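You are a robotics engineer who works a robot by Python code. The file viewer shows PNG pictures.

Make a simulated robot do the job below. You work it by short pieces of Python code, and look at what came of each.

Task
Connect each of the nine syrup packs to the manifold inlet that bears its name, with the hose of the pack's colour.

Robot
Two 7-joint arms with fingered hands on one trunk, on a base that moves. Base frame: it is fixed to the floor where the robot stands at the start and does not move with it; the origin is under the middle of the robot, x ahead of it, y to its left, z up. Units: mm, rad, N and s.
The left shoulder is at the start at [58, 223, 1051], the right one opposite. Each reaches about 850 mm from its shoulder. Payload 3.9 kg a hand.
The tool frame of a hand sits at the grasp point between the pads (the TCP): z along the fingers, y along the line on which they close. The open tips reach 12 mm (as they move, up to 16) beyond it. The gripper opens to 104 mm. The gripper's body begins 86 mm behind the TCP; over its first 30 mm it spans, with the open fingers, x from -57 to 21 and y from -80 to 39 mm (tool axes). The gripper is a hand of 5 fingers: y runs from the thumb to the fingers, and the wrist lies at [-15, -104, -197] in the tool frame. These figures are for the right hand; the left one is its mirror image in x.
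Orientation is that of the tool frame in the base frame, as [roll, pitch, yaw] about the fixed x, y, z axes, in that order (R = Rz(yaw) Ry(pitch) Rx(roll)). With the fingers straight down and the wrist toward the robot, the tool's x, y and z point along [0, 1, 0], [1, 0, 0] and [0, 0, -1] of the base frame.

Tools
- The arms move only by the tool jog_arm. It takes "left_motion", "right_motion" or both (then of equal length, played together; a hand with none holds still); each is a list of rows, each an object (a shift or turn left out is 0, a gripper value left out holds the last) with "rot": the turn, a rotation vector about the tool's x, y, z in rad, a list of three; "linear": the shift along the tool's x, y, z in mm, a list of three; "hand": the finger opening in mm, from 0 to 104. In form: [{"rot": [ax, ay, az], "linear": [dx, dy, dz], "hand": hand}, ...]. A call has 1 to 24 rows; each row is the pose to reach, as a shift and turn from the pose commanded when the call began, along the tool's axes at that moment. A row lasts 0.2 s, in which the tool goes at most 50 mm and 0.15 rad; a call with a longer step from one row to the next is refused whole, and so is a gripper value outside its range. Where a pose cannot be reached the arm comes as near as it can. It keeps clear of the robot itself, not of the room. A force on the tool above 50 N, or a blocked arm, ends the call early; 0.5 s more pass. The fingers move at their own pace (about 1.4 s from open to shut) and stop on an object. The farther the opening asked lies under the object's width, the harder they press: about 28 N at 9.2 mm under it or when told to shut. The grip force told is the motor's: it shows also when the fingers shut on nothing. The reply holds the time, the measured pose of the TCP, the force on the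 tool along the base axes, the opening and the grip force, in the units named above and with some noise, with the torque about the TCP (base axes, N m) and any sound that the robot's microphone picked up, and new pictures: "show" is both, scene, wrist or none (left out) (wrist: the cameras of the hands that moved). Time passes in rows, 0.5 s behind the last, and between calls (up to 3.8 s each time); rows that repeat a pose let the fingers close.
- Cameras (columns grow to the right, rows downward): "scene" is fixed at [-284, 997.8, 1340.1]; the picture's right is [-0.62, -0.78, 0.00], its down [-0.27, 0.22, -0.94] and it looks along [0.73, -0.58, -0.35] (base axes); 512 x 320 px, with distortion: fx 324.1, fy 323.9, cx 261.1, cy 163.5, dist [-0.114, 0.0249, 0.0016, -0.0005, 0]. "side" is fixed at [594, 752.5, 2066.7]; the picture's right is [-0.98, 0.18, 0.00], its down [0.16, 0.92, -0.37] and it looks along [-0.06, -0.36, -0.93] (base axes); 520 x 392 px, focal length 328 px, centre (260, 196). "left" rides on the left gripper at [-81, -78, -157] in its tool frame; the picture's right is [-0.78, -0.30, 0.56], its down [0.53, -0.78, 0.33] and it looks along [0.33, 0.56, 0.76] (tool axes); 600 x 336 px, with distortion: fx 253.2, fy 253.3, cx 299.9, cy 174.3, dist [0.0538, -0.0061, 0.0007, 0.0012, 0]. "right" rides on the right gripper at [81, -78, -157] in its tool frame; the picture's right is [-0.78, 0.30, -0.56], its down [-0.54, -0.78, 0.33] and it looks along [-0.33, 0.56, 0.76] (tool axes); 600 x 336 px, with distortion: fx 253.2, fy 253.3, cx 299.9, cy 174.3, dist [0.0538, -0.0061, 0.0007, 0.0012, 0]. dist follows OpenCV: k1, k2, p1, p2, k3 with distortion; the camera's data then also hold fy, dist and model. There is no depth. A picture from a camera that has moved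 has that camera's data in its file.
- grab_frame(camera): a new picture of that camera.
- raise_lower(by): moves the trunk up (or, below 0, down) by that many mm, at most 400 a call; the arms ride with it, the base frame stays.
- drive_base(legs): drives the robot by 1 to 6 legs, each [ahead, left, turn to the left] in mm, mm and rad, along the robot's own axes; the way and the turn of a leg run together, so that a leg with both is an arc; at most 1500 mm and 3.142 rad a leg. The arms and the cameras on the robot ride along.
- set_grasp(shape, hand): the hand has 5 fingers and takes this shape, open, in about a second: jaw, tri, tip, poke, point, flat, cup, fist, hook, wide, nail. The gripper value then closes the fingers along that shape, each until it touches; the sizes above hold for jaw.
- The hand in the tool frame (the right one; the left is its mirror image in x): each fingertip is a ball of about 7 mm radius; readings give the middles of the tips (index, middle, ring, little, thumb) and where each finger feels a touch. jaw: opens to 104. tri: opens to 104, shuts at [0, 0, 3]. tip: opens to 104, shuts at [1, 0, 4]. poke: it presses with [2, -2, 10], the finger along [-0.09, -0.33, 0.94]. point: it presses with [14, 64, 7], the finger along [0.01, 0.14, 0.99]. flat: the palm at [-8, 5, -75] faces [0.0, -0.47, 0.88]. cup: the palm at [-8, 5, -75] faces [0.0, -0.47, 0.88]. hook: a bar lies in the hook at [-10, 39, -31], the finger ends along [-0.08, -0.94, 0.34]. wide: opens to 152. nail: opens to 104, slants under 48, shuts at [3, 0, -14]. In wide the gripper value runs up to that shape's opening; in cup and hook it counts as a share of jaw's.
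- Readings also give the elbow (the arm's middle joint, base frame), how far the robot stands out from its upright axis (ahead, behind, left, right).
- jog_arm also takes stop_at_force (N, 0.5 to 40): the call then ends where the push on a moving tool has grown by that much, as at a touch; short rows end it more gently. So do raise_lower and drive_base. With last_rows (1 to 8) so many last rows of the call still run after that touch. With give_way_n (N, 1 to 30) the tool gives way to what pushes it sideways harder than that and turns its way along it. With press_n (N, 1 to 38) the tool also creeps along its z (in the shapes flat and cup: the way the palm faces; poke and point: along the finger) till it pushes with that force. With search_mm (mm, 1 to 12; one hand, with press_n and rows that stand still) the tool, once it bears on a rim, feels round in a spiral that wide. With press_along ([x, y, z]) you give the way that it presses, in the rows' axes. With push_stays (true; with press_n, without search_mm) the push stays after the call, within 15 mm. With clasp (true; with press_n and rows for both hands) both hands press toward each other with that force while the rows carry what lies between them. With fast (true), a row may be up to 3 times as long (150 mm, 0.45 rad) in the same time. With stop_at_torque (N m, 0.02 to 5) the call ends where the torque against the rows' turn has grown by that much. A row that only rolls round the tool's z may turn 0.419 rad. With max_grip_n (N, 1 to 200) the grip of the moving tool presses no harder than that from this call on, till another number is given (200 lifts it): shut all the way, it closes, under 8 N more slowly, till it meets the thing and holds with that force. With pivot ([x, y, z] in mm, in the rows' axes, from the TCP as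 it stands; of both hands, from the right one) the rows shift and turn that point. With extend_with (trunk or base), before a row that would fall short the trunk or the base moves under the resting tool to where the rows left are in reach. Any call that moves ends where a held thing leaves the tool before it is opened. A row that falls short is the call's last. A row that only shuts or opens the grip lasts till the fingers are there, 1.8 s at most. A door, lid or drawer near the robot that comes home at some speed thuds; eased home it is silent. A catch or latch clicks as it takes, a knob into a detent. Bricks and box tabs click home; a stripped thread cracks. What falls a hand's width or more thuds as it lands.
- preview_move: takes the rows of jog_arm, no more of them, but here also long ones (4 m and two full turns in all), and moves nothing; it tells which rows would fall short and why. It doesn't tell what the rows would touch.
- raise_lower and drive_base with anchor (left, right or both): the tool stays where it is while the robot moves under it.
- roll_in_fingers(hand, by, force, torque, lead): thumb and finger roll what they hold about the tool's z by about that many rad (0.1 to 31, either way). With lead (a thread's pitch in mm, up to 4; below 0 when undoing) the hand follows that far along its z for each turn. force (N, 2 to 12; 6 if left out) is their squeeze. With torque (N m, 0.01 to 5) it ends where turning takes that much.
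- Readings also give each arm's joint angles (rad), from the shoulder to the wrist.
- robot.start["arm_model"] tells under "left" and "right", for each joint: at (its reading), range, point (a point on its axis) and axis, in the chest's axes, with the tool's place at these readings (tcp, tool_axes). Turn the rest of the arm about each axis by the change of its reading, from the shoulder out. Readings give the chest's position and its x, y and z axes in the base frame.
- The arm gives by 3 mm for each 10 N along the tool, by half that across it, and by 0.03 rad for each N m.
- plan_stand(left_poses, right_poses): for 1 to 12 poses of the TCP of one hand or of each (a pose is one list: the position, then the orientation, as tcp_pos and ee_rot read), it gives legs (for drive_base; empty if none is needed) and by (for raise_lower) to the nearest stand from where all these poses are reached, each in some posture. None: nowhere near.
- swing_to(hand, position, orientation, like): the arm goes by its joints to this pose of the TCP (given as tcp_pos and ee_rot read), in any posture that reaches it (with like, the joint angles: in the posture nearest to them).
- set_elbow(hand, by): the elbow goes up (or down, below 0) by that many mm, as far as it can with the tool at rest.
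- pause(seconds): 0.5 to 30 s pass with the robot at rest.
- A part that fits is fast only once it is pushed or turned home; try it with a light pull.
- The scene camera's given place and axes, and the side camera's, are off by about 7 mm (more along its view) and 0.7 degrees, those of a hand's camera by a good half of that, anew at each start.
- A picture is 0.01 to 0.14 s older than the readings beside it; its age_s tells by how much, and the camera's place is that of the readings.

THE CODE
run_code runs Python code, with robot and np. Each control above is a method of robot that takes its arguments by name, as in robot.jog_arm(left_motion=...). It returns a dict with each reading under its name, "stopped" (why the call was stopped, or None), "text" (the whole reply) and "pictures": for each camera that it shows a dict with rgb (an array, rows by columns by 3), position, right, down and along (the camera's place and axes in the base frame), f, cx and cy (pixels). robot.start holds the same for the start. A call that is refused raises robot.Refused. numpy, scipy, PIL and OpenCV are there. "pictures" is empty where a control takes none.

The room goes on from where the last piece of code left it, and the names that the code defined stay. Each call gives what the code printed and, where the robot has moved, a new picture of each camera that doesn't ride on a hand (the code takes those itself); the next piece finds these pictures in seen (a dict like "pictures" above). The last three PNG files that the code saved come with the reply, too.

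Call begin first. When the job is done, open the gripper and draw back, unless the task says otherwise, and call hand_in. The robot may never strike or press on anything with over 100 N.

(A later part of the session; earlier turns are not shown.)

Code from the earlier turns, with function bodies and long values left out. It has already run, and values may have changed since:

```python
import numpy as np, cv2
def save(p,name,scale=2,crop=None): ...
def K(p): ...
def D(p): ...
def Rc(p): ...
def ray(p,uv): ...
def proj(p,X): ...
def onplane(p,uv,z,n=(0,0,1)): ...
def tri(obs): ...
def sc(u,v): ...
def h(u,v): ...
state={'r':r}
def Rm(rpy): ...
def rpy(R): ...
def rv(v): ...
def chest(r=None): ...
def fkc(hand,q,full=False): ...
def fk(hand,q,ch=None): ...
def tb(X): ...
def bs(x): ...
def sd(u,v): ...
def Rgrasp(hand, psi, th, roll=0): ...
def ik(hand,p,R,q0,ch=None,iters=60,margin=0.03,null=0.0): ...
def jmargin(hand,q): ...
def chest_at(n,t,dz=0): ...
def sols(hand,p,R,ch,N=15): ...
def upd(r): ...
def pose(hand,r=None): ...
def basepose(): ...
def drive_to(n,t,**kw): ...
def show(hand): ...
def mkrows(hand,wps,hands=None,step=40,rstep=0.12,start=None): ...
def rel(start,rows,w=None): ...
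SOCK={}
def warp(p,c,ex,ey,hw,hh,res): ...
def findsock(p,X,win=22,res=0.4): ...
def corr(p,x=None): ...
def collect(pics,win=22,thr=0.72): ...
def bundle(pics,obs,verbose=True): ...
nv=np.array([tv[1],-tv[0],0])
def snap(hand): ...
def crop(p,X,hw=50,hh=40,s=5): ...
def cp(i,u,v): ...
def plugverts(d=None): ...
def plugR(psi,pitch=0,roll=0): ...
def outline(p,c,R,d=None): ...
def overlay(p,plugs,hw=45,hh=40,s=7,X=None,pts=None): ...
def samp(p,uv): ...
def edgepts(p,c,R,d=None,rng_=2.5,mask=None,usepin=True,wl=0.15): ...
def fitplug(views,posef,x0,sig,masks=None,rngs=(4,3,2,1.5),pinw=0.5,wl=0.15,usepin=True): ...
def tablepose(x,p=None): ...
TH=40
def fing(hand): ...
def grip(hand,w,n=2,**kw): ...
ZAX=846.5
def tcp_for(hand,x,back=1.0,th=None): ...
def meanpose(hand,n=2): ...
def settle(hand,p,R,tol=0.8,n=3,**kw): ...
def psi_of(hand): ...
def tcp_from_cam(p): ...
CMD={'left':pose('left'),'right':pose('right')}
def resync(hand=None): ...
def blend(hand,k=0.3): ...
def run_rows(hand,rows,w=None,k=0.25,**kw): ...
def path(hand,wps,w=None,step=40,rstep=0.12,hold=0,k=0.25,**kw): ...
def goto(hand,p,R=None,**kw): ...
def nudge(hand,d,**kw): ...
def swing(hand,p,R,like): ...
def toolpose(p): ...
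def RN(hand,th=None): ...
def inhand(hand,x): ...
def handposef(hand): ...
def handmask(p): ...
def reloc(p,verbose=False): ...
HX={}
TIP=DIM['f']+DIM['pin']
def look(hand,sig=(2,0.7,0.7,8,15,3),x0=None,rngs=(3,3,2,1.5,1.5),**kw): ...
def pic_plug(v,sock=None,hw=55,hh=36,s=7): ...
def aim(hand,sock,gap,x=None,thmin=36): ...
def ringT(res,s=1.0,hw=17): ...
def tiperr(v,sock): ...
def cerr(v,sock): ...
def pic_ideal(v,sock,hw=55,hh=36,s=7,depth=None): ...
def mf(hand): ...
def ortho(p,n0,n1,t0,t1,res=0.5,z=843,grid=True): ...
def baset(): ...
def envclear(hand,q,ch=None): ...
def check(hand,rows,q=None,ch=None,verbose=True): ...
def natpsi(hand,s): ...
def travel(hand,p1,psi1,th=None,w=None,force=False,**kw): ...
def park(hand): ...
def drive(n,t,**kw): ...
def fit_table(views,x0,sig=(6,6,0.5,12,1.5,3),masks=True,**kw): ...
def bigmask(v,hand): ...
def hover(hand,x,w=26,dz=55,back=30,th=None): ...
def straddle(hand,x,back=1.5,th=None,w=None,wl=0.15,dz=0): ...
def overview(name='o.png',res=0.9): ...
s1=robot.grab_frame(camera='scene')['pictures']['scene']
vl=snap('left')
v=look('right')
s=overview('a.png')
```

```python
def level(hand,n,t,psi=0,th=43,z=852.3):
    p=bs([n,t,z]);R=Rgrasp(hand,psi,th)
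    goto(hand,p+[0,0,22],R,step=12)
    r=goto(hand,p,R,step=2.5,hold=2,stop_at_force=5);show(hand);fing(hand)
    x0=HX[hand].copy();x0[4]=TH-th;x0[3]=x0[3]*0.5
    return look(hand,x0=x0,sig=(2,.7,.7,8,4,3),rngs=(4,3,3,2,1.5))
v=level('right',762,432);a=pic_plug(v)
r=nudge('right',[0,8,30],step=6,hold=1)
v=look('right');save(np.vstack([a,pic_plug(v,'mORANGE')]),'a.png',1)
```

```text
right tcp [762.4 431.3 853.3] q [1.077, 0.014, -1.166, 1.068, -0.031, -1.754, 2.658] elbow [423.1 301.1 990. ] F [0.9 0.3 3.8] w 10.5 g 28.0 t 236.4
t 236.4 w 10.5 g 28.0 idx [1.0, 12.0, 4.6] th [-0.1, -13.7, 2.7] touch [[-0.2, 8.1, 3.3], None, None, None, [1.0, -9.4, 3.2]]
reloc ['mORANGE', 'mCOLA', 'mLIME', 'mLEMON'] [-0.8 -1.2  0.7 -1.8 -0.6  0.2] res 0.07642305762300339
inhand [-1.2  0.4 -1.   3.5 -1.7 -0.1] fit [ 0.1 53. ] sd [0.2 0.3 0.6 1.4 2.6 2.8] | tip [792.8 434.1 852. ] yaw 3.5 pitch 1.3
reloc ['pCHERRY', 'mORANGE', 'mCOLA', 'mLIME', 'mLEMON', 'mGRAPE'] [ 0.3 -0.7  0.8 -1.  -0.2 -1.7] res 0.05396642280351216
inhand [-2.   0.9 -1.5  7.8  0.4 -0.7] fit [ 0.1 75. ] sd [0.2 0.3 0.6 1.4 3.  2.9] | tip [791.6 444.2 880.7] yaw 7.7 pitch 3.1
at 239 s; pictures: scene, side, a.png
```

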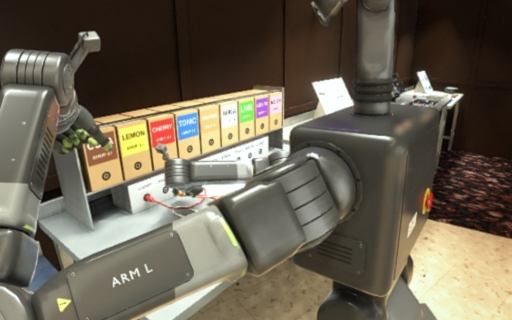

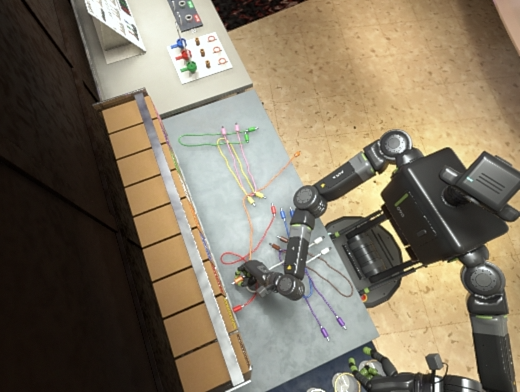

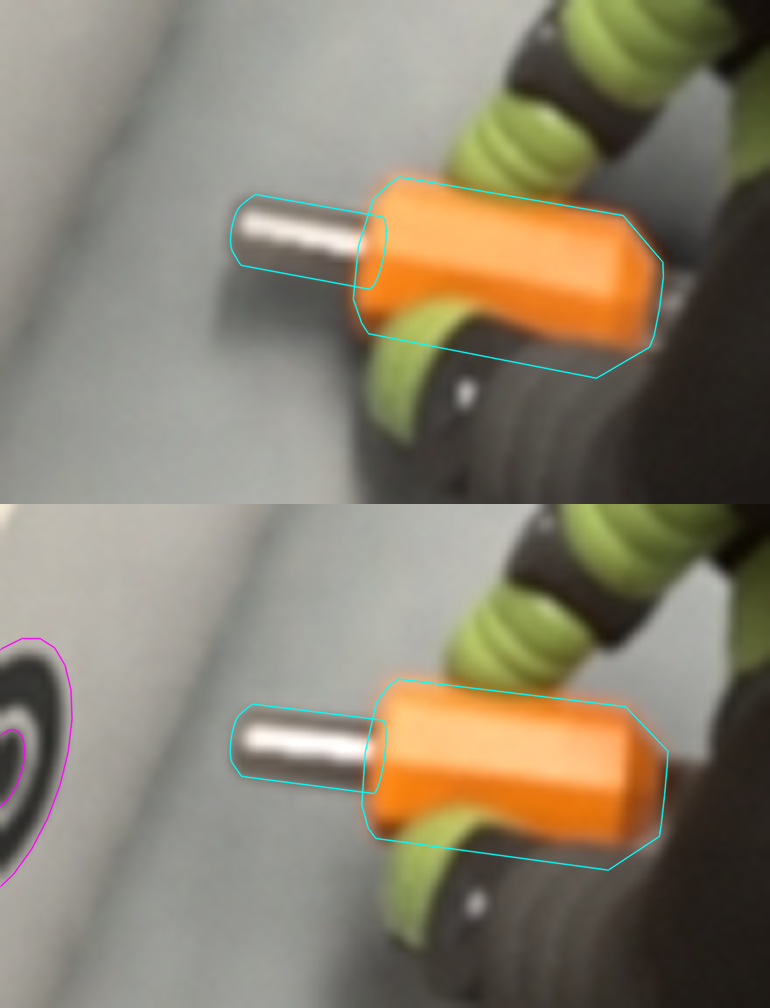

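```python
def aim(hand,sock,gap,x=None,thmin=None,thmax=47,kyaw=1.0):
    x=HX[hand] if x is None else x
    thmin=thmin or (36 if sock[0]=='m' else 24)
    c,Rp=inhand(hand,x)
    R=Rgrasp(hand,-x[3]*kyaw,float(np.clip(TH-x[4],thmin,thmax)))
    tip=R@(c+TIP*Rp[:,0]);return SOCK[sock]-gap*nv-tip,R
def approach(hand,sock,kyaw=1.0,thmin=None,**kw):
    ims=[]
    p,R=aim(hand,sock,14,kyaw=kyaw,thmin=thmin);p2,_=aim(hand,sock,-18,kyaw=kyaw,thmin=thmin)
    ok,q=check(hand,mkrows(hand,[(p,R),(p2,R)],step=20,start=CMD[hand]))
    goto(hand,p,R,step=12,hold=2)
    v=look(hand,**kw)
    for gap in (7,4):
        p,R=aim(hand,sock,gap,kyaw=kyaw,thmin=thmin);tp,tR=v['tool'];pc,Rc_=CMD[hand]
        if gap==4:
            e=tiperr(v,sock);print('err',e)
            if np.hypot(e[1],e[2])<0.7:break
            nudge(hand,[min(0,e[0]-4),e[1],e[2]],hold=2)
        else: goto(hand,pc+(p-tp),R@tR.T@Rc_,step=5,hold=2,k=0)
        v=look(hand,**kw)
    fing(hand);e=tiperr(v,sock);print('err',e);return v
def touch(hand,sock,v,depth=5,**kw):
    e=tiperr(v,sock)
    if np.hypot(e[1],e[2])>0.5: nudge(hand,[0,e[1],e[2]],hold=1)
    r=nudge(hand,[e[0]+depth,0,0],step=1,stop_at_force=2.5);show(hand)
    v=look(hand,**kw);print('tip err',tiperr(v,sock),'centre err',cerr(v,sock));return v
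v=approach('right','mORANGE',kyaw=0.7);save(pic_plug(v,'mORANGE'),'a.png',1)
```

```text
check: err 0.001 margin 0.14 minJ4 0.48 clear (12, 'rack') qend [1.27, -0.26, -1.09, 0.48, 0.01, -1.6, 2.61]
reloc ['pCHERRY', 'mORANGE', 'mCOLA'] [-1.2 -1.   1.  -1.   1.3 -0.7] res 0.1157409427283369
inhand [-2.6 -0.1 -1.7 31.2 31.8  8.9] fit [ 0.2 69. ] sd [0.2 0.3 0.6 1.5 1.9 1.5] | tip [796.2 461.6 895.3] yaw 25.6 pitch 31.2
  >> right hand out of reach, approached as far as the arm can: row 3 (row 3: joint 2 at its end (1 is at the shoulder); short by 3.0 mm and 0.052 rad)
  !! off target 6.9 0.122
reloc ['pCHERRY', 'mORANGE', 'mCOLA', 'mLIME'] [-0.4  1.1  1.4  0.6  2.7 -0.9] res 0.1680913304507783
inhand [-2.5  0.  -2.  37.8 31.2 11.2] fit [ 0.1 56. ] sd [0.2 0.3 0.6 1.3 1.5 2.1] | tip [804.6 459.5 885. ] yaw 21.9 pitch 28.9
err [12.4 -5.9 -5.4]
reloc ['mORANGE', 'mCOLA'] [-0.4 -1.6  0.8 -0.1 -0.2 -0.6] res 0.050622413287271684
inhand [-0.1 -0.7 -2.1 31.5 35.9  9.7] fit [ 0.2 57. ] sd [0.2 0.3 0.6 1.3 1.3 1.9] | tip [806.1 447.6 880.5] yaw 15.6 pitch 33.6
t 243.0 w 8.3 g 12.9 idx [3.9, 11.9, 5.3] th [-0.6, -12.9, 3.2] touch [[2.1, 8.4, 4.6], None, None, None, [-0.3, -7.9, 3.7]]
err [10.8  6.  -1. ]
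at 243 s; pictures: scene, side, a.png
```

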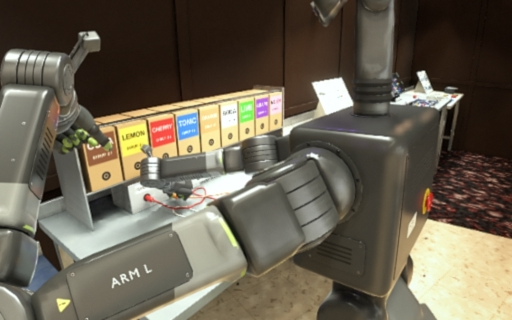

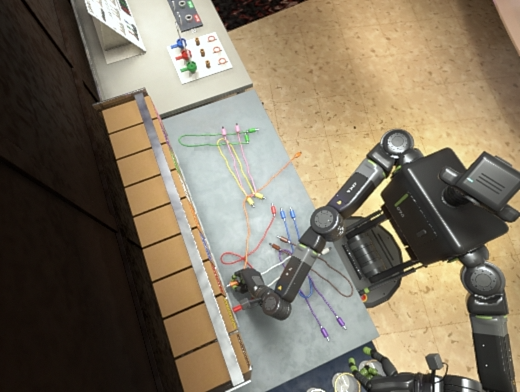

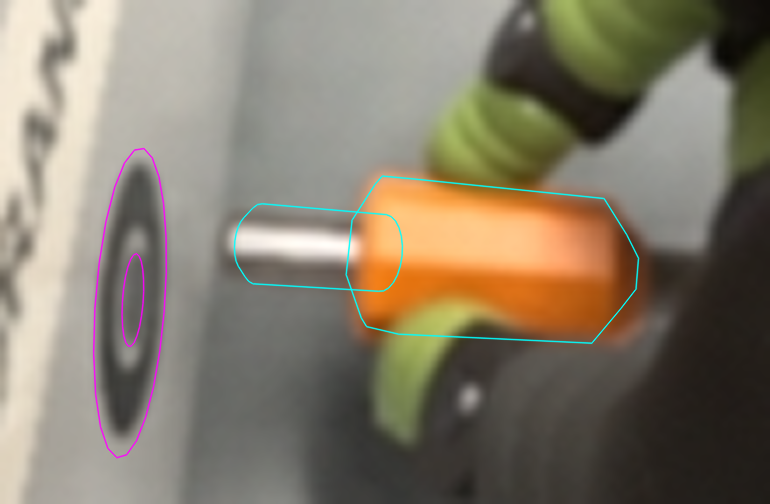

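```python
resync('right')
r=nudge('right',[-25,0,25],step=10)
r=travel('right',bs([735,470,925]),20,step=12,force=True)
r=travel('right',bs([745,525,925]),25,step=12,hold=1);show('right')
r=travel('right',bs([752,448,900]),5,step=12,hold=1);show('right')
v=snap('right');save(v,'b.png')
s=overview('a.png')
```

```text
right tcp [743.1 526.3 925.6] q [1.353, 0.082, -1.47, 1.335, 0.374, -1.656, 2.578] elbow [ 459.3  278.9 1071.2] F [ 0.7 -0.4 -0.4] w 8.6 g 12.5 t 248.7
right tcp [749.9 448.8 899.3] q [1.309, 0.093, -1.442, 1.223, 0.36, -1.82, 2.742] elbow [ 453.6  276.8 1055.8] F [ 0.4 -1.1  0. ] w 9.2 g 12.7 t 250.7
at 251 s; pictures: scene, side, b.png, a.png
```

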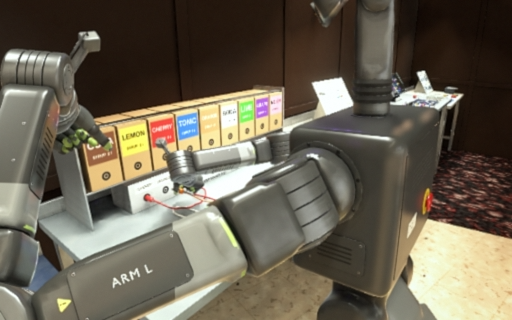

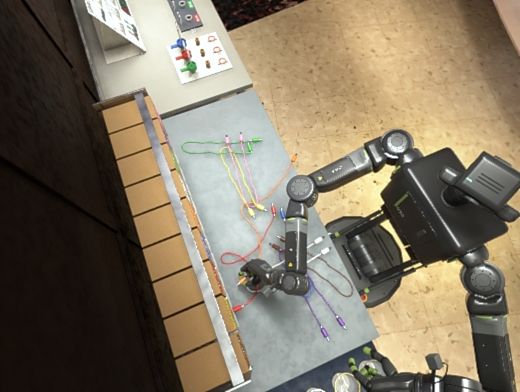

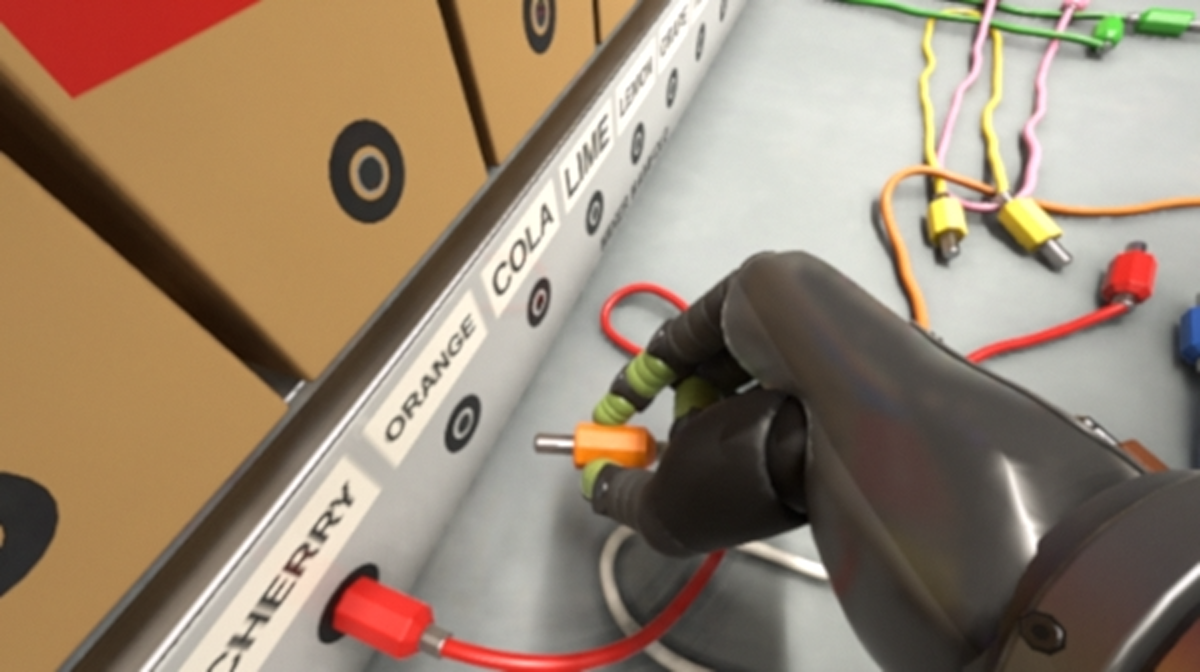

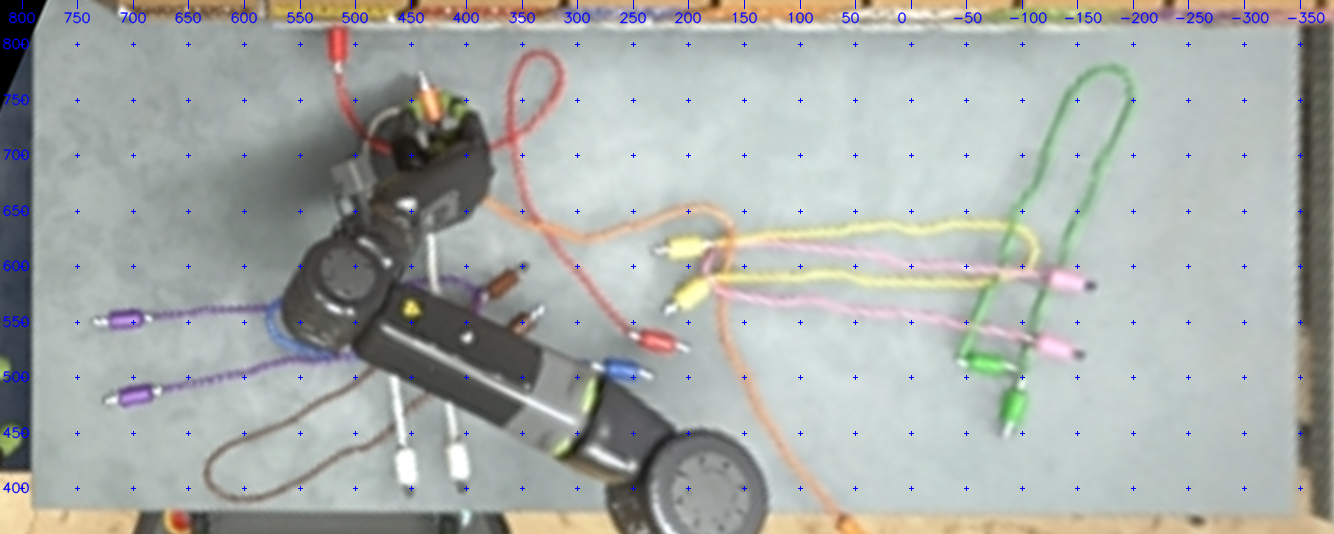

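```python
def putdown(hand,n,t,psi,th=40,w=26,z=853):
    p=bs([n,t,z]);R=Rgrasp(hand,psi,th)
    goto(hand,p+[0,0,22],R,step=12)
    r=goto(hand,p,R,step=2.5,hold=2,stop_at_force=4);show(hand);fing(hand)
    grip(hand,w,2);fing(hand)
    nudge(hand,[0,0,12],step=5,hold=1)
    return snap(hand)
v=putdown('right',768,436,0)
x,E=fit_table([v],[770,436,ZAX,14,0,0],rngs=(5,4,3,2,1.5))
save(overlay(v,[tablepose(x)],70,55,6),'a.png',1)
```

```text
right tcp [768.  437.6 854.3] q [1.26, 0.019, -1.466, 1.0, 0.337, -1.719, 2.794] elbow [ 446.7  299.1 1037. ] F [-0.1  0.4  1.7] w 9.9 g 12.8 t 254.2
t 254.2 w 9.9 g 12.8 idx [1.3, 11.9, 4.6] th [-3.4, -12.5, 2.6] touch [[0.3, 7.6, 4.0], None, None, None, [-2.3, -8.9, 4.4]]
t 256.0 w 29.4 g 0.1 idx [-0.1, 21.3, 3.6] th [-0.6, -22.6, 1.7] touch None
plug [765.4 435.3 846.4  26.4  -0.4   0.6] [ 0.1 43. ] sd [0.2 0.2 0.5 1.  1.4 2.9]
at 257 s; pictures: scene, side, a.png
```

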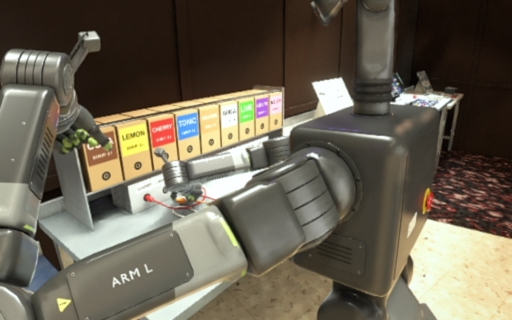

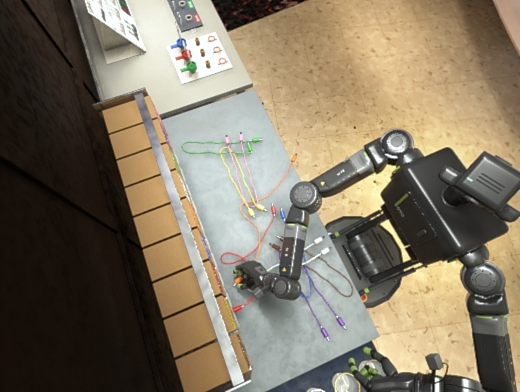

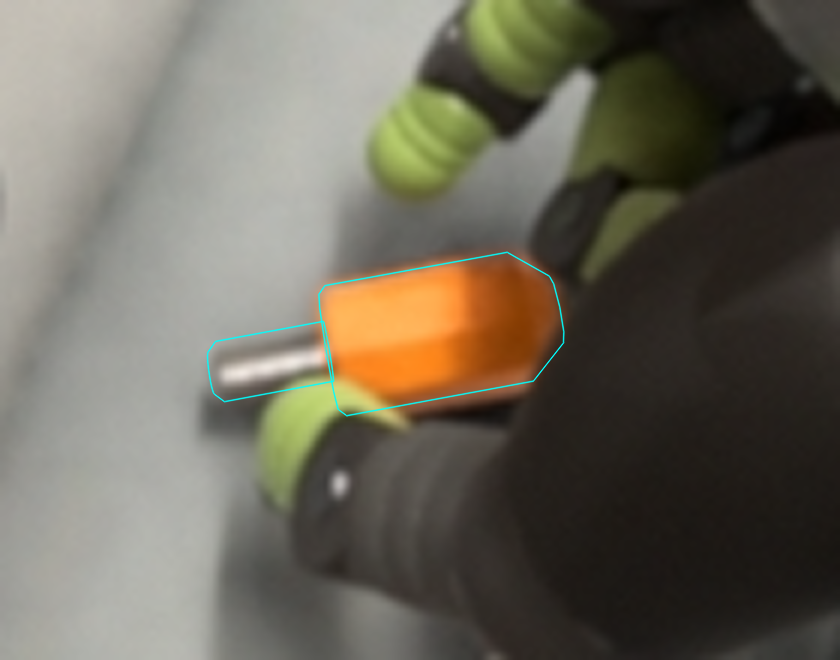

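```python
def close_lift(hand,th=None,dz=25,**kw):
    grip(hand,0,2);fing(hand)
    HX[hand]=np.array([0.5,0.9 if hand=='right' else -0.9,-0.5,0,TH-(th or TH),0])
    v0=look(hand,sig=(4,1,0.7,6,0.7,2),rngs=(4,3,2,1.5),**kw)
    nudge(hand,[0,0,dz],step=8,hold=1);fing(hand)
    return v0
x,v,ok=straddle('right',x,back=2.5,th=43)
a=overlay(v,[tablepose(x)],55,36,7)
if ok:
    v0=close_lift('right',43,dz=8)
    r=travel('right',bs([768,452,866]),-8,th=43,step=8,rstep=0.08,hold=1,force=True)
    r=travel('right',bs([766,452,880]),0,th=43,step=8,rstep=0.08,hold=1,force=True);fing('right')
    v=look('right',sig=(1.5,.7,.7,6,3,2))
    save(np.vstack([a,pic_plug(v0),pic_plug(v,'mORANGE')]),'a.png',1)
else: save(a,'a.png',1)
```

```text
plug [765.4 434.5 846.5  27.8  -0.6   0.9] [ 0.1 54. ] sd [0.2 0.1 0.3 0.7 0.9 1.9]
corr [ 0.1 -0.8 -8.8]
right tcp [760.3 432.3 853.8] q [1.237, 0.337, -1.529, 1.429, 0.257, -1.412, 2.62] elbow [ 436.5  195.2 1035.3] F [ 0.4 -0.9  0.1] w 28.8 g 0.0 t 260.6
t 260.6 w 28.8 g 0.0 idx [-0.3, 19.4, 3.6] th [-0.1, -22.4, 3.1] touch None
t 262.4 w 10.4 g 27.8 idx [-0.1, 10.0, 4.1] th [-0.6, -15.4, 2.2] touch [[1.3, 7.0, 3.0], None, None, None, [0.1, -9.8, 1.9]]
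reloc ['mORANGE', 'mCOLA', 'mLIME', 'mLEMON', 'mGRAPE'] [-0.3 -0.2  0.6 -2.5 -0.6 -1.2] res 0.4087453539905823
inhand [ 1.3  2.2 -1.1  5.5 -3.3  0.5] fit [ 0.2 59. ] sd [0.2 0.3 0.6 0.6 0.7 1.9] | tip [787.2 451.6 849.9] yaw 33.0 pitch -0.5
t 263.3 w 10.3 g 27.8 idx [-0.1, 10.0, 4.1] th [-0.6, -15.4, 2.2] touch [[1.8, 7.5, 3.7], None, None, None, [0.1, -9.8, 1.6]]
t 266.3 w 8.1 g 28.5 idx [0.9, 11.5, 4.0] th [-2.7, -13.2, 2.0] touch [[0.1, 8.3, 4.3], None, None, None, [-1.9, -9.6, 2.0]]
reloc ['pCHERRY', 'mORANGE', 'mCOLA', 'mLIME', 'mLEMON'] [ 0.1  0.8  1.  -0.4  0.4 -0.7] res 0.06417605016753214
inhand [ 0.5  1.6 -1.8 12.7 -4.7  1.9] fit [ 0.1 56. ] sd [0.2 0.3 0.6 1.4 2.3 1.9] | tip [797.  460.3 875.7] yaw 12.7 pitch -1.9
at 266 s; pictures: scene, side, a.png
```

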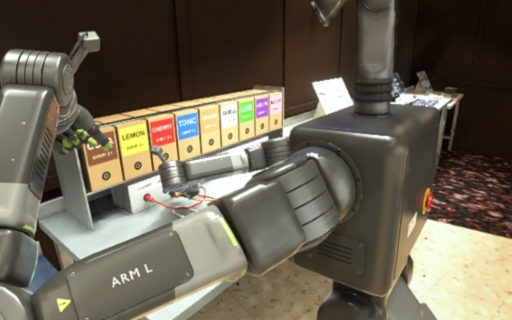

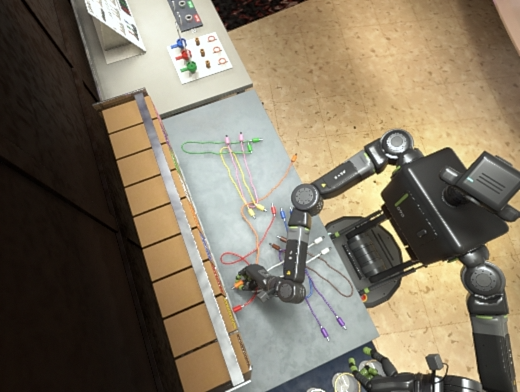

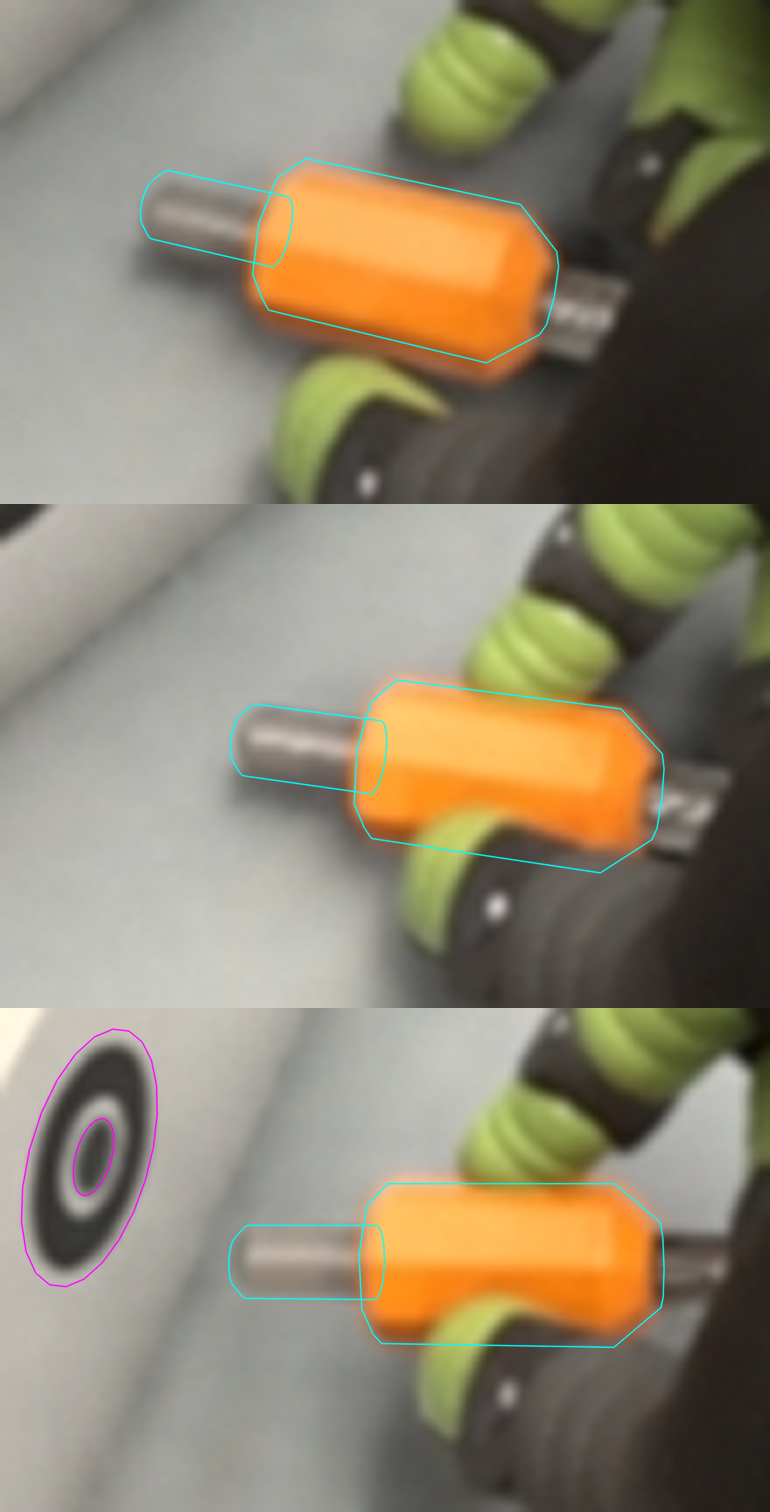

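```python
SIG=(1.5,.7,.7,6,2.5,2)
v=approach('right','mORANGE',kyaw=0.5,sig=SIG);a=pic_plug(v,'mORANGE');show('right')
save(a,'a.png',1)
```

```text
check: err 0.000 margin 0.14 minJ4 0.61 clear (28, 'rack') qend [1.31, -0.19, -1.42, 0.61, 0.27, -1.63, 2.8]
reloc ['pCHERRY', 'mORANGE', 'mCOLA', 'mLIME', 'mLEMON'] [ 0.8  0.1  0.8  0.7  1.4 -0.6] res 0.08734009530508047
inhand [ 0.7  1.2 -2.5 13.9 -3.9  2.9] fit [ 0.1 55. ] sd [0.2 0.3 0.6 1.4 2.3 1.8] | tip [802.1 453.9 880.1] yaw 7.4 pitch 0.4
reloc ['pCHERRY', 'mORANGE', 'mCOLA', 'mLIME', 'mLEMON'] [-0.3 -0.3  0.5 -1.   1.7 -1.1] res 0.07834250967550815
inhand [ 0.4  0.7 -3.4 13.3 -6.3  4.8] fit [ 0.2 66. ] sd [0.2 0.3 0.6 1.  1.6 1.7] | tip [810.2 452.3 877.6] yaw 6.3 pitch -2.4
err [6.7 1.3 1.9]
reloc ['pCHERRY', 'mORANGE', 'mCOLA', 'mLIME', 'mLEMON'] [-0.1 -0.4  0.5  0.2  1.6 -1.6] res 0.07169204378942595
inhand [ 0.4  0.3 -4.2 15.5 -6.7  7.6] fit [ 0.2 64. ] sd [0.2 0.3 0.6 1.  1.7 1.7] | tip [809.7 454.2 878.1] yaw 8.5 pitch -2.9
t 270.0 w 7.9 g 27.9 idx [0.9, 11.5, 4.0] th [-5.1, -13.0, 0.8] touch [[-0.3, 7.7, 4.3], None, None, None, [-4.2, -7.6, 1.6]]
err [ 7.3 -0.6  1.5]
right tcp [779.4 450.1 885.6] q [1.295, -0.105, -1.424, 0.82, 0.29, -1.759, 2.843] elbow [ 447.7  341.4 1051.6] F [ 0.7  0.3 -0.4] w 7.9 g 27.9 t 270.0
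at 270 s; pictures: scene, side, a.png
```

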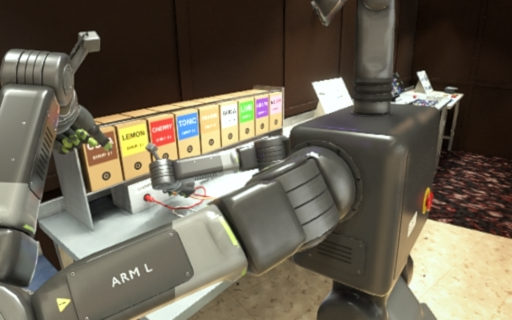

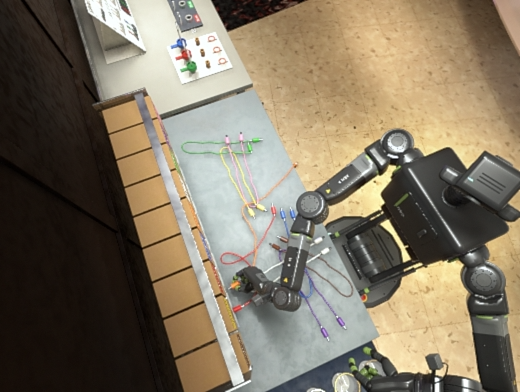

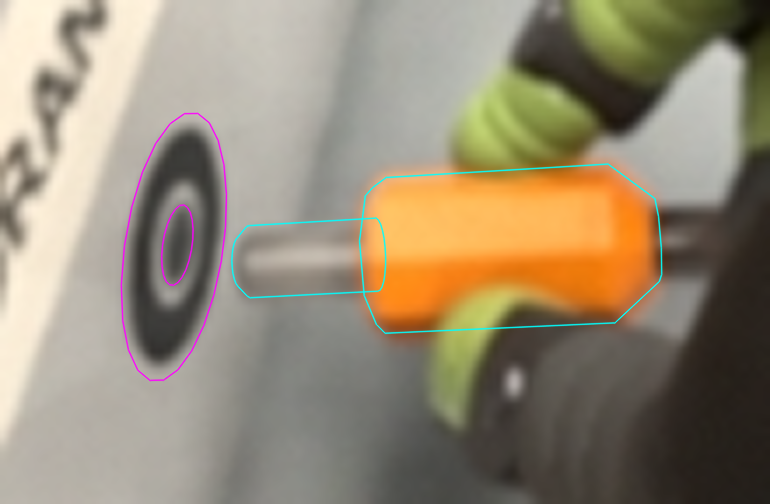

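```python
def seat(hand):
    # sink until a fingertip just feels the table
    for i in range(6):
        r=state['r'];tch=r.get(hand+'_touch');f=mf(hand)
        if (tch and any(t is not None for t in tch)) or f[2]>1.2: break
        nudge(hand,[0,0,-0.8],hold=3)
    print('seat z',pose(hand)[0][2],'F',mf(hand),state['r'].get(hand+'_touch'))
nudge('right',[-14,0,0],step=7)
v=putdown('right',764,446,-6,th=43,z=855.5)
x,E=fit_table([v],[765,446,ZAX,10,0,0],rngs=(5,4,3,2,1.5))
save(overlay(v,[tablepose(x)],70,55,6),'a.png',1)
```

```text
right tcp [761.8 445.9 854.6] q [1.232, -0.072, -1.429, 0.887, 0.262, -1.768, 2.869] elbow [ 442.9  327.3 1035. ] F [0.2 1.  1.2] w 6.8 g 28.6 t 279.3
t 279.3 w 6.8 g 28.6 idx [0.7, 10.8, 5.3] th [-3.5, -13.1, 1.4] touch [[-0.3, 7.7, 4.0], None, None, None, [-2.6, -8.2, 3.0]]
t 280.6 w 27.2 g 0.1 idx [0.1, 19.6, 4.7] th [-0.9, -22.5, 3.2] touch None
plug [764.7 447.6 846.5  10.1  -0.   -0. ] [0. 3.] sd [ 5.9  1.3  0.5 10.3  1.5  3. ]
at 282 s; pictures: scene, side, a.png
```

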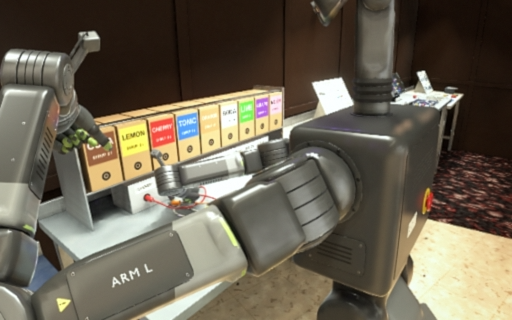

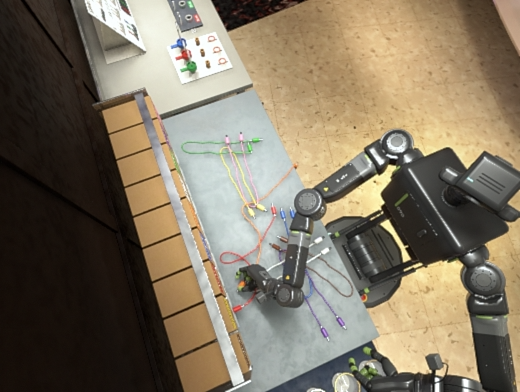

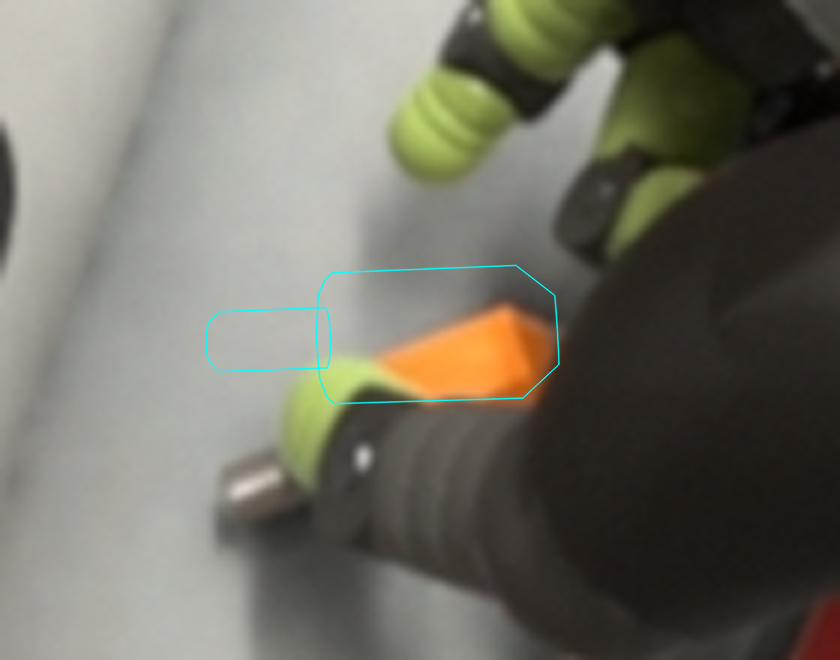

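```python
nudge('right',[-5,0,50],step=15)
travel('right',bs([680,400,960]),60,hold=1)
v=snap('right');save(v,'b.png');save(ortho(v,560,830,250,580,0.3,z=845),'a.png',1)
vl=snap('left')
s=overview('c.png')
```

```text
at 286 s; pictures: scene, side, b.png, a.png, c.png
```

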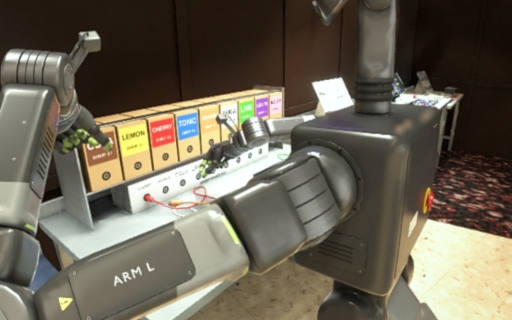

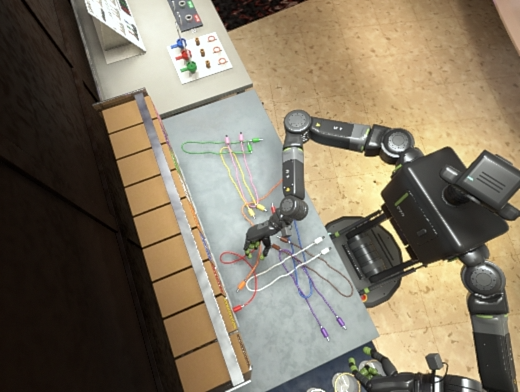

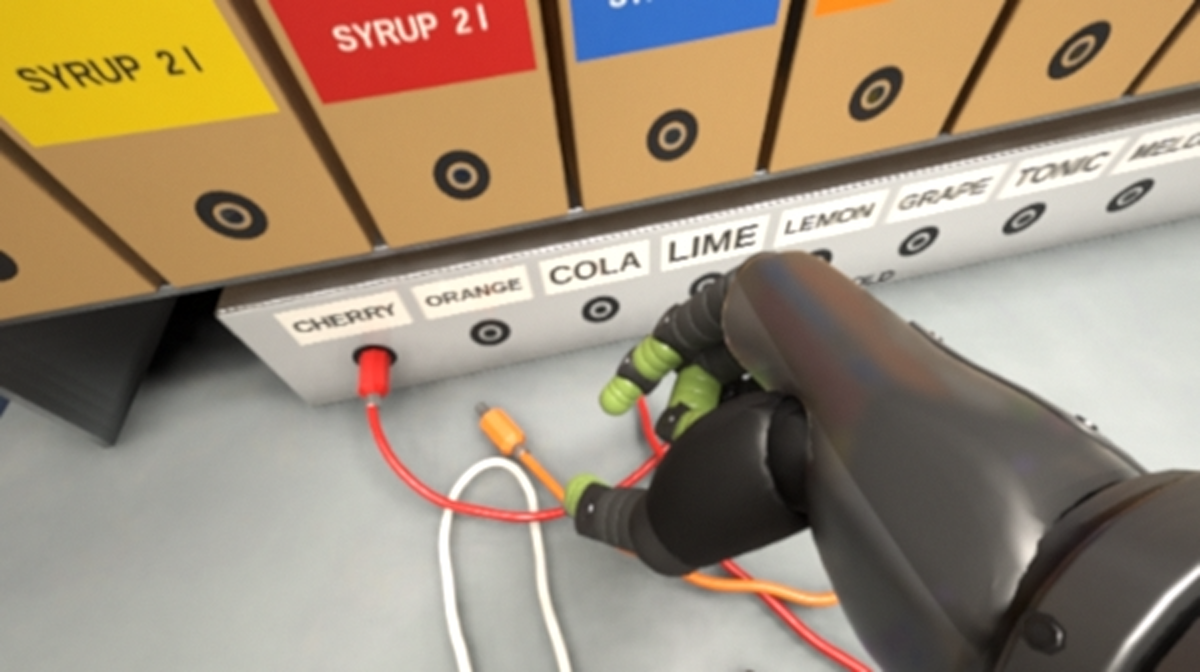

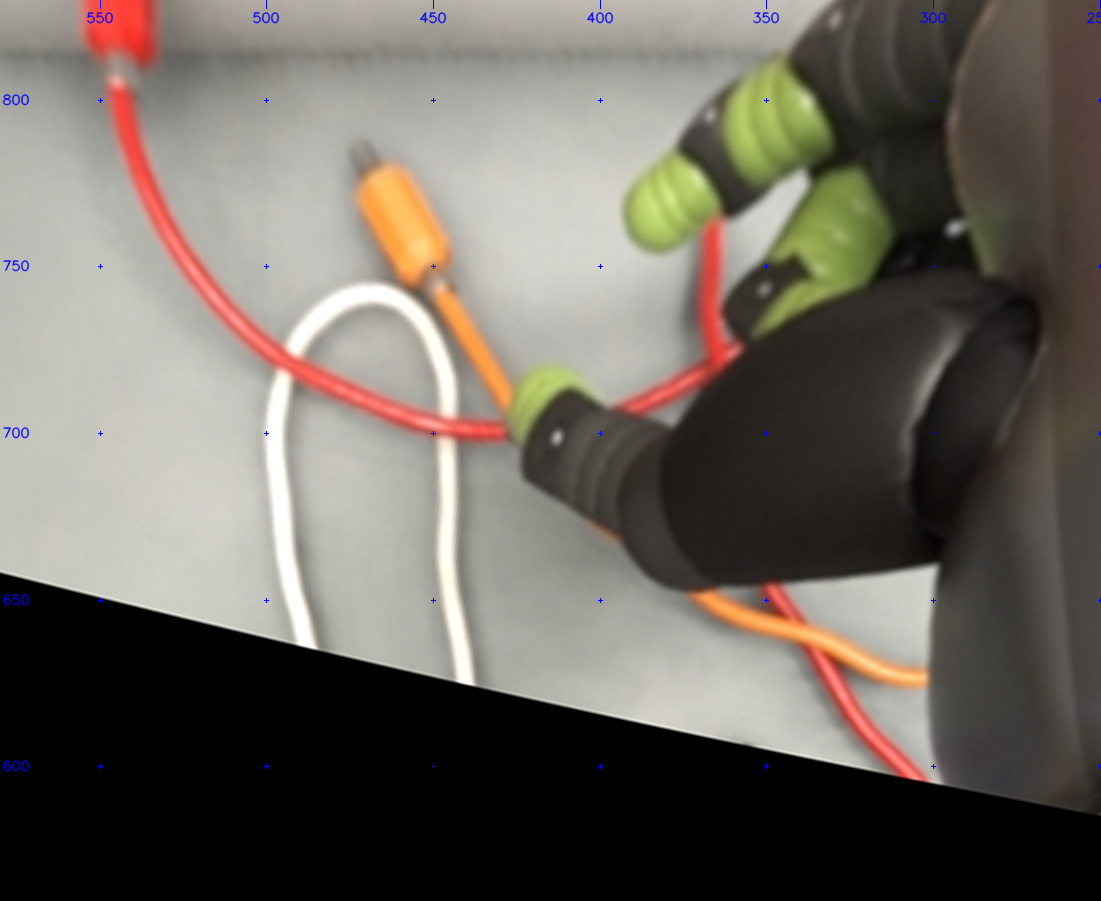

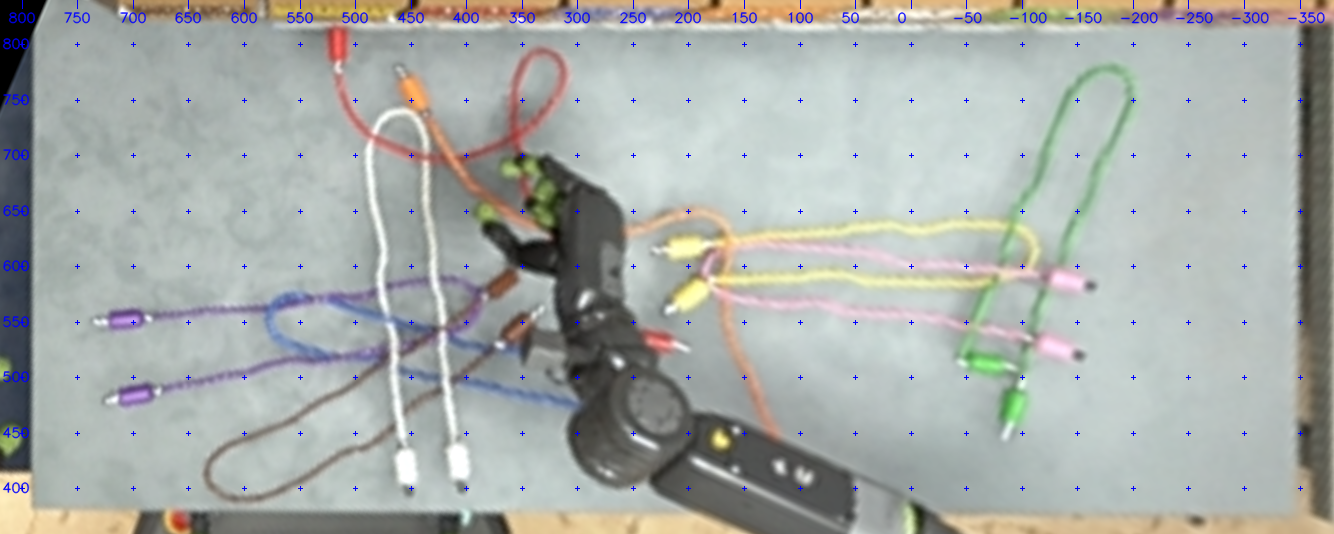

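```python
def hover(hand,x,w=26,dz=50,back=22,side=16,th=None):
    p,R=tcp_for(hand,x,back=back,th=th);p=p+[0,0,dz]-R[:,1]*side
    cur=CMD[hand][0];far=np.linalg.norm((p-cur)[:2])
    if far>60:
        zs=max(950,p[2])
        if cur[2]<zs-5: goto(hand,[cur[0],cur[1],zs],step=30)
        travel(hand,np.array([p[0],p[1],zs]),x[3],w=w,th=th)
    travel(hand,p,x[3],w=w,hold=2,step=25,th=th);show(hand)
    return snap(hand)
x=np.array([763,459,ZAX,32,0,0])
v=hover('right',x,w=24)
x,E=fit_table([v],x,sig=(6,6,1,12,5,5));a=overlay(v,[tablepose(x)],55,36,7)
x,v,ok=straddle('right',x,back=0.5)
seat('right');v=snap('right')
save(np.vstack([a,overlay(v,[tablepose(x)],55,36,7)]),'a.png',1)
```

```text
right tcp [732.7 460.6 902.7] q [1.297, 0.342, -1.473, 1.578, 0.351, -1.536, 2.51] elbow [ 441.1  193.3 1054.5] F [-0.   0.3 -0.4] w 24.2 g 0.1 t 289.7
plug [763.1 458.4 846.3  31.1  -1.4   0.5] [ 0.1 53. ] sd [0.5 0.2 0.9 1.4 3.1 4. ]
plug [761.8 457.5 846.3  31.8  -1.4   0.8] [ 0.1 46. ] sd [0.2 0.1 0.3 0.7 1.  1.9]
corr [-1.9 -0.4 -9. ]
right tcp [761.1 455.8 854.7] q [1.239, 0.297, -1.508, 1.4, 0.288, -1.395, 2.527] elbow [ 441.1  208.5 1034.6] F [ 1.2 -0.2 -0.8] w 24.2 g 0.2 t 293.2
t 293.2 w 24.2 g 0.2 idx [-0.2, 19.4, 3.4] th [-0.5, -19.7, 2.8] touch None
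seat z 850.7 F [-0.2  0.1  1.1] [None, None, None, None, [-5.1, -21.9, 11.3]]
at 294 s; pictures: scene, side, a.png
```

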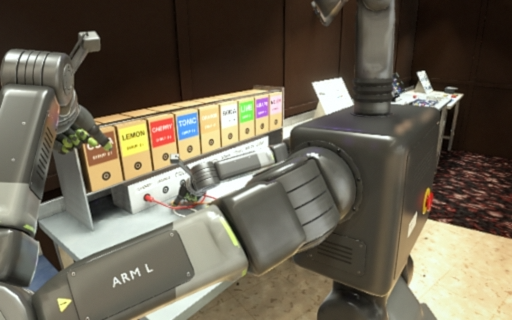

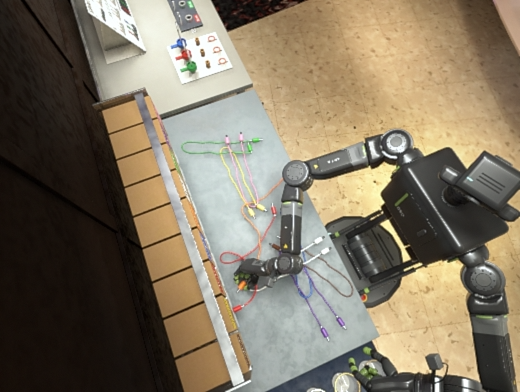

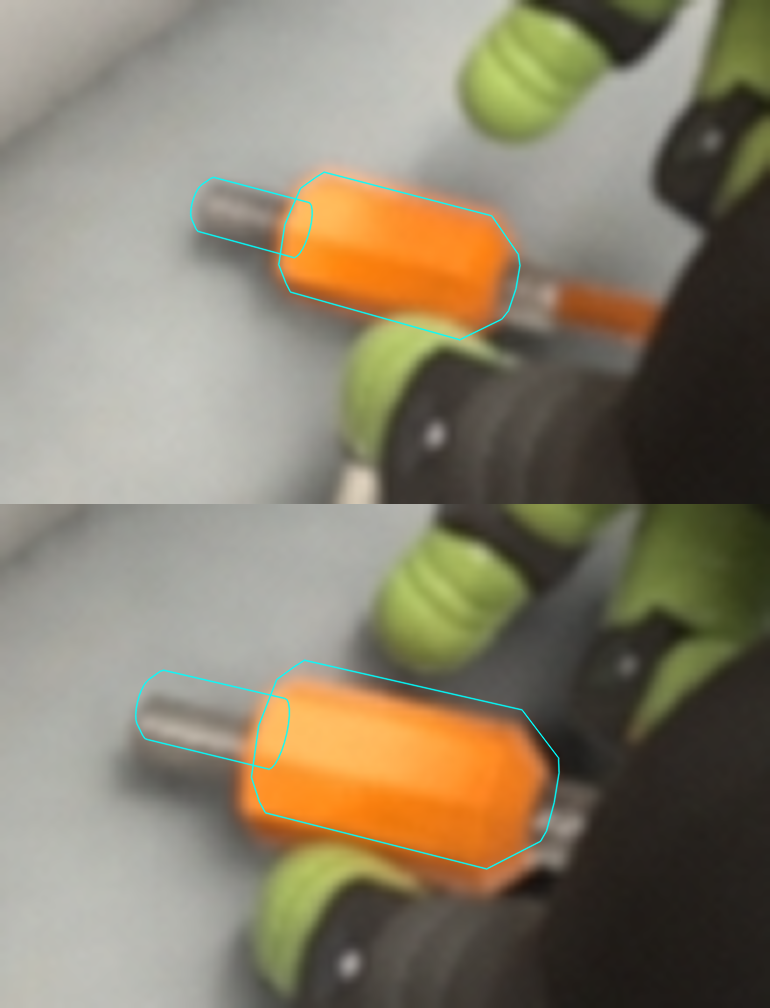

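```python
def close_lift(hand,th=None,dz=25,**kw):
    grip(hand,0,2);fing(hand)
    HX[hand]=np.array([0,0.9 if hand=='right' else -0.9,-0.3,0,TH-(th or TH),0])
    v0=look(hand,sig=(4,1,0.7,6,0.7,2),rngs=(4,3,2,1.5),**kw)
    HX0[hand]=HX[hand].copy()
    nudge(hand,[0,0,dz],step=8,hold=1);fing(hand)
    return v0
HX0={}
v0=close_lift('right',40,dz=22)
v1=look('right',sig=SIG)
r=travel('right',bs([766,453,882]),0,step=8,rstep=0.08,hold=1,force=True);fing('right')
v=look('right',sig=SIG)
save(np.vstack([pic_plug(v0),pic_plug(v1),pic_plug(v,'mORANGE')]),'a.png',1)
```

```text
t 295.8 w 11.2 g 12.1 idx [1.6, 11.8, 4.4] th [0.4, -14.5, 2.9] touch [[2.6, 8.5, 4.4], None, None, None, [0.4, -9.0, 2.6]]
reloc ['mORANGE', 'mCOLA', 'mLIME', 'mLEMON'] [-0.2 -0.9  1.1 -0.  -0.3 -1.5] res 0.05065015340392165
inhand [ 0.2  0.4 -0.9  4.3 -0.1  0.9] fit [ 0.1 59. ] sd [0.2 0.3 0.6 0.7 0.7 1.9] | tip [784.9 473.9 850. ] yaw 35.9 pitch 0.1
t 296.9 w 9.9 g 12.9 idx [1.6, 11.8, 4.4] th [0.4, -14.5, 2.9] touch [[2.6, 7.3, 4.6], None, None, None, [0.1, -8.3, 3.5]]
reloc ['mORANGE', 'mCOLA', 'mLIME', 'mLEMON', 'mGRAPE'] [ 0.3  0.2  0.4  0.2 -0.1 -0.9] res 0.06905663976507981
inhand [ 0.4  0.2 -1.1  2.7 -2.2  1.5] fit [ 0.1 58. ] sd [0.2 0.3 0.6 0.9 1.6 1.9] | tip [785.4 473.9 870.3] yaw 34.2 pitch -2.0
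t 299.5 w 9.9 g 12.8 idx [1.6, 11.8, 4.4] th [-0.5, -13.2, 2.9] touch [[1.3, 8.4, 4.2], None, None, None, [-0.4, -8.5, 3.2]]
reloc ['pCHERRY', 'mORANGE', 'mCOLA', 'mLIME', 'mLEMON'] [ 0.4 -0.4  0.8 -0.9  0.3 -0.1] res 0.050296318383004746
inhand [ 0.4 -0.5 -2.   8.1 -2.7  3.6] fit [ 0.3 58. ] sd [0.2 0.3 0.6 1.3 2.1 1.9] | tip [797.4 456.1 877.6] yaw 7.9 pitch -3.0
at 300 s; pictures: scene, side, a.png
```

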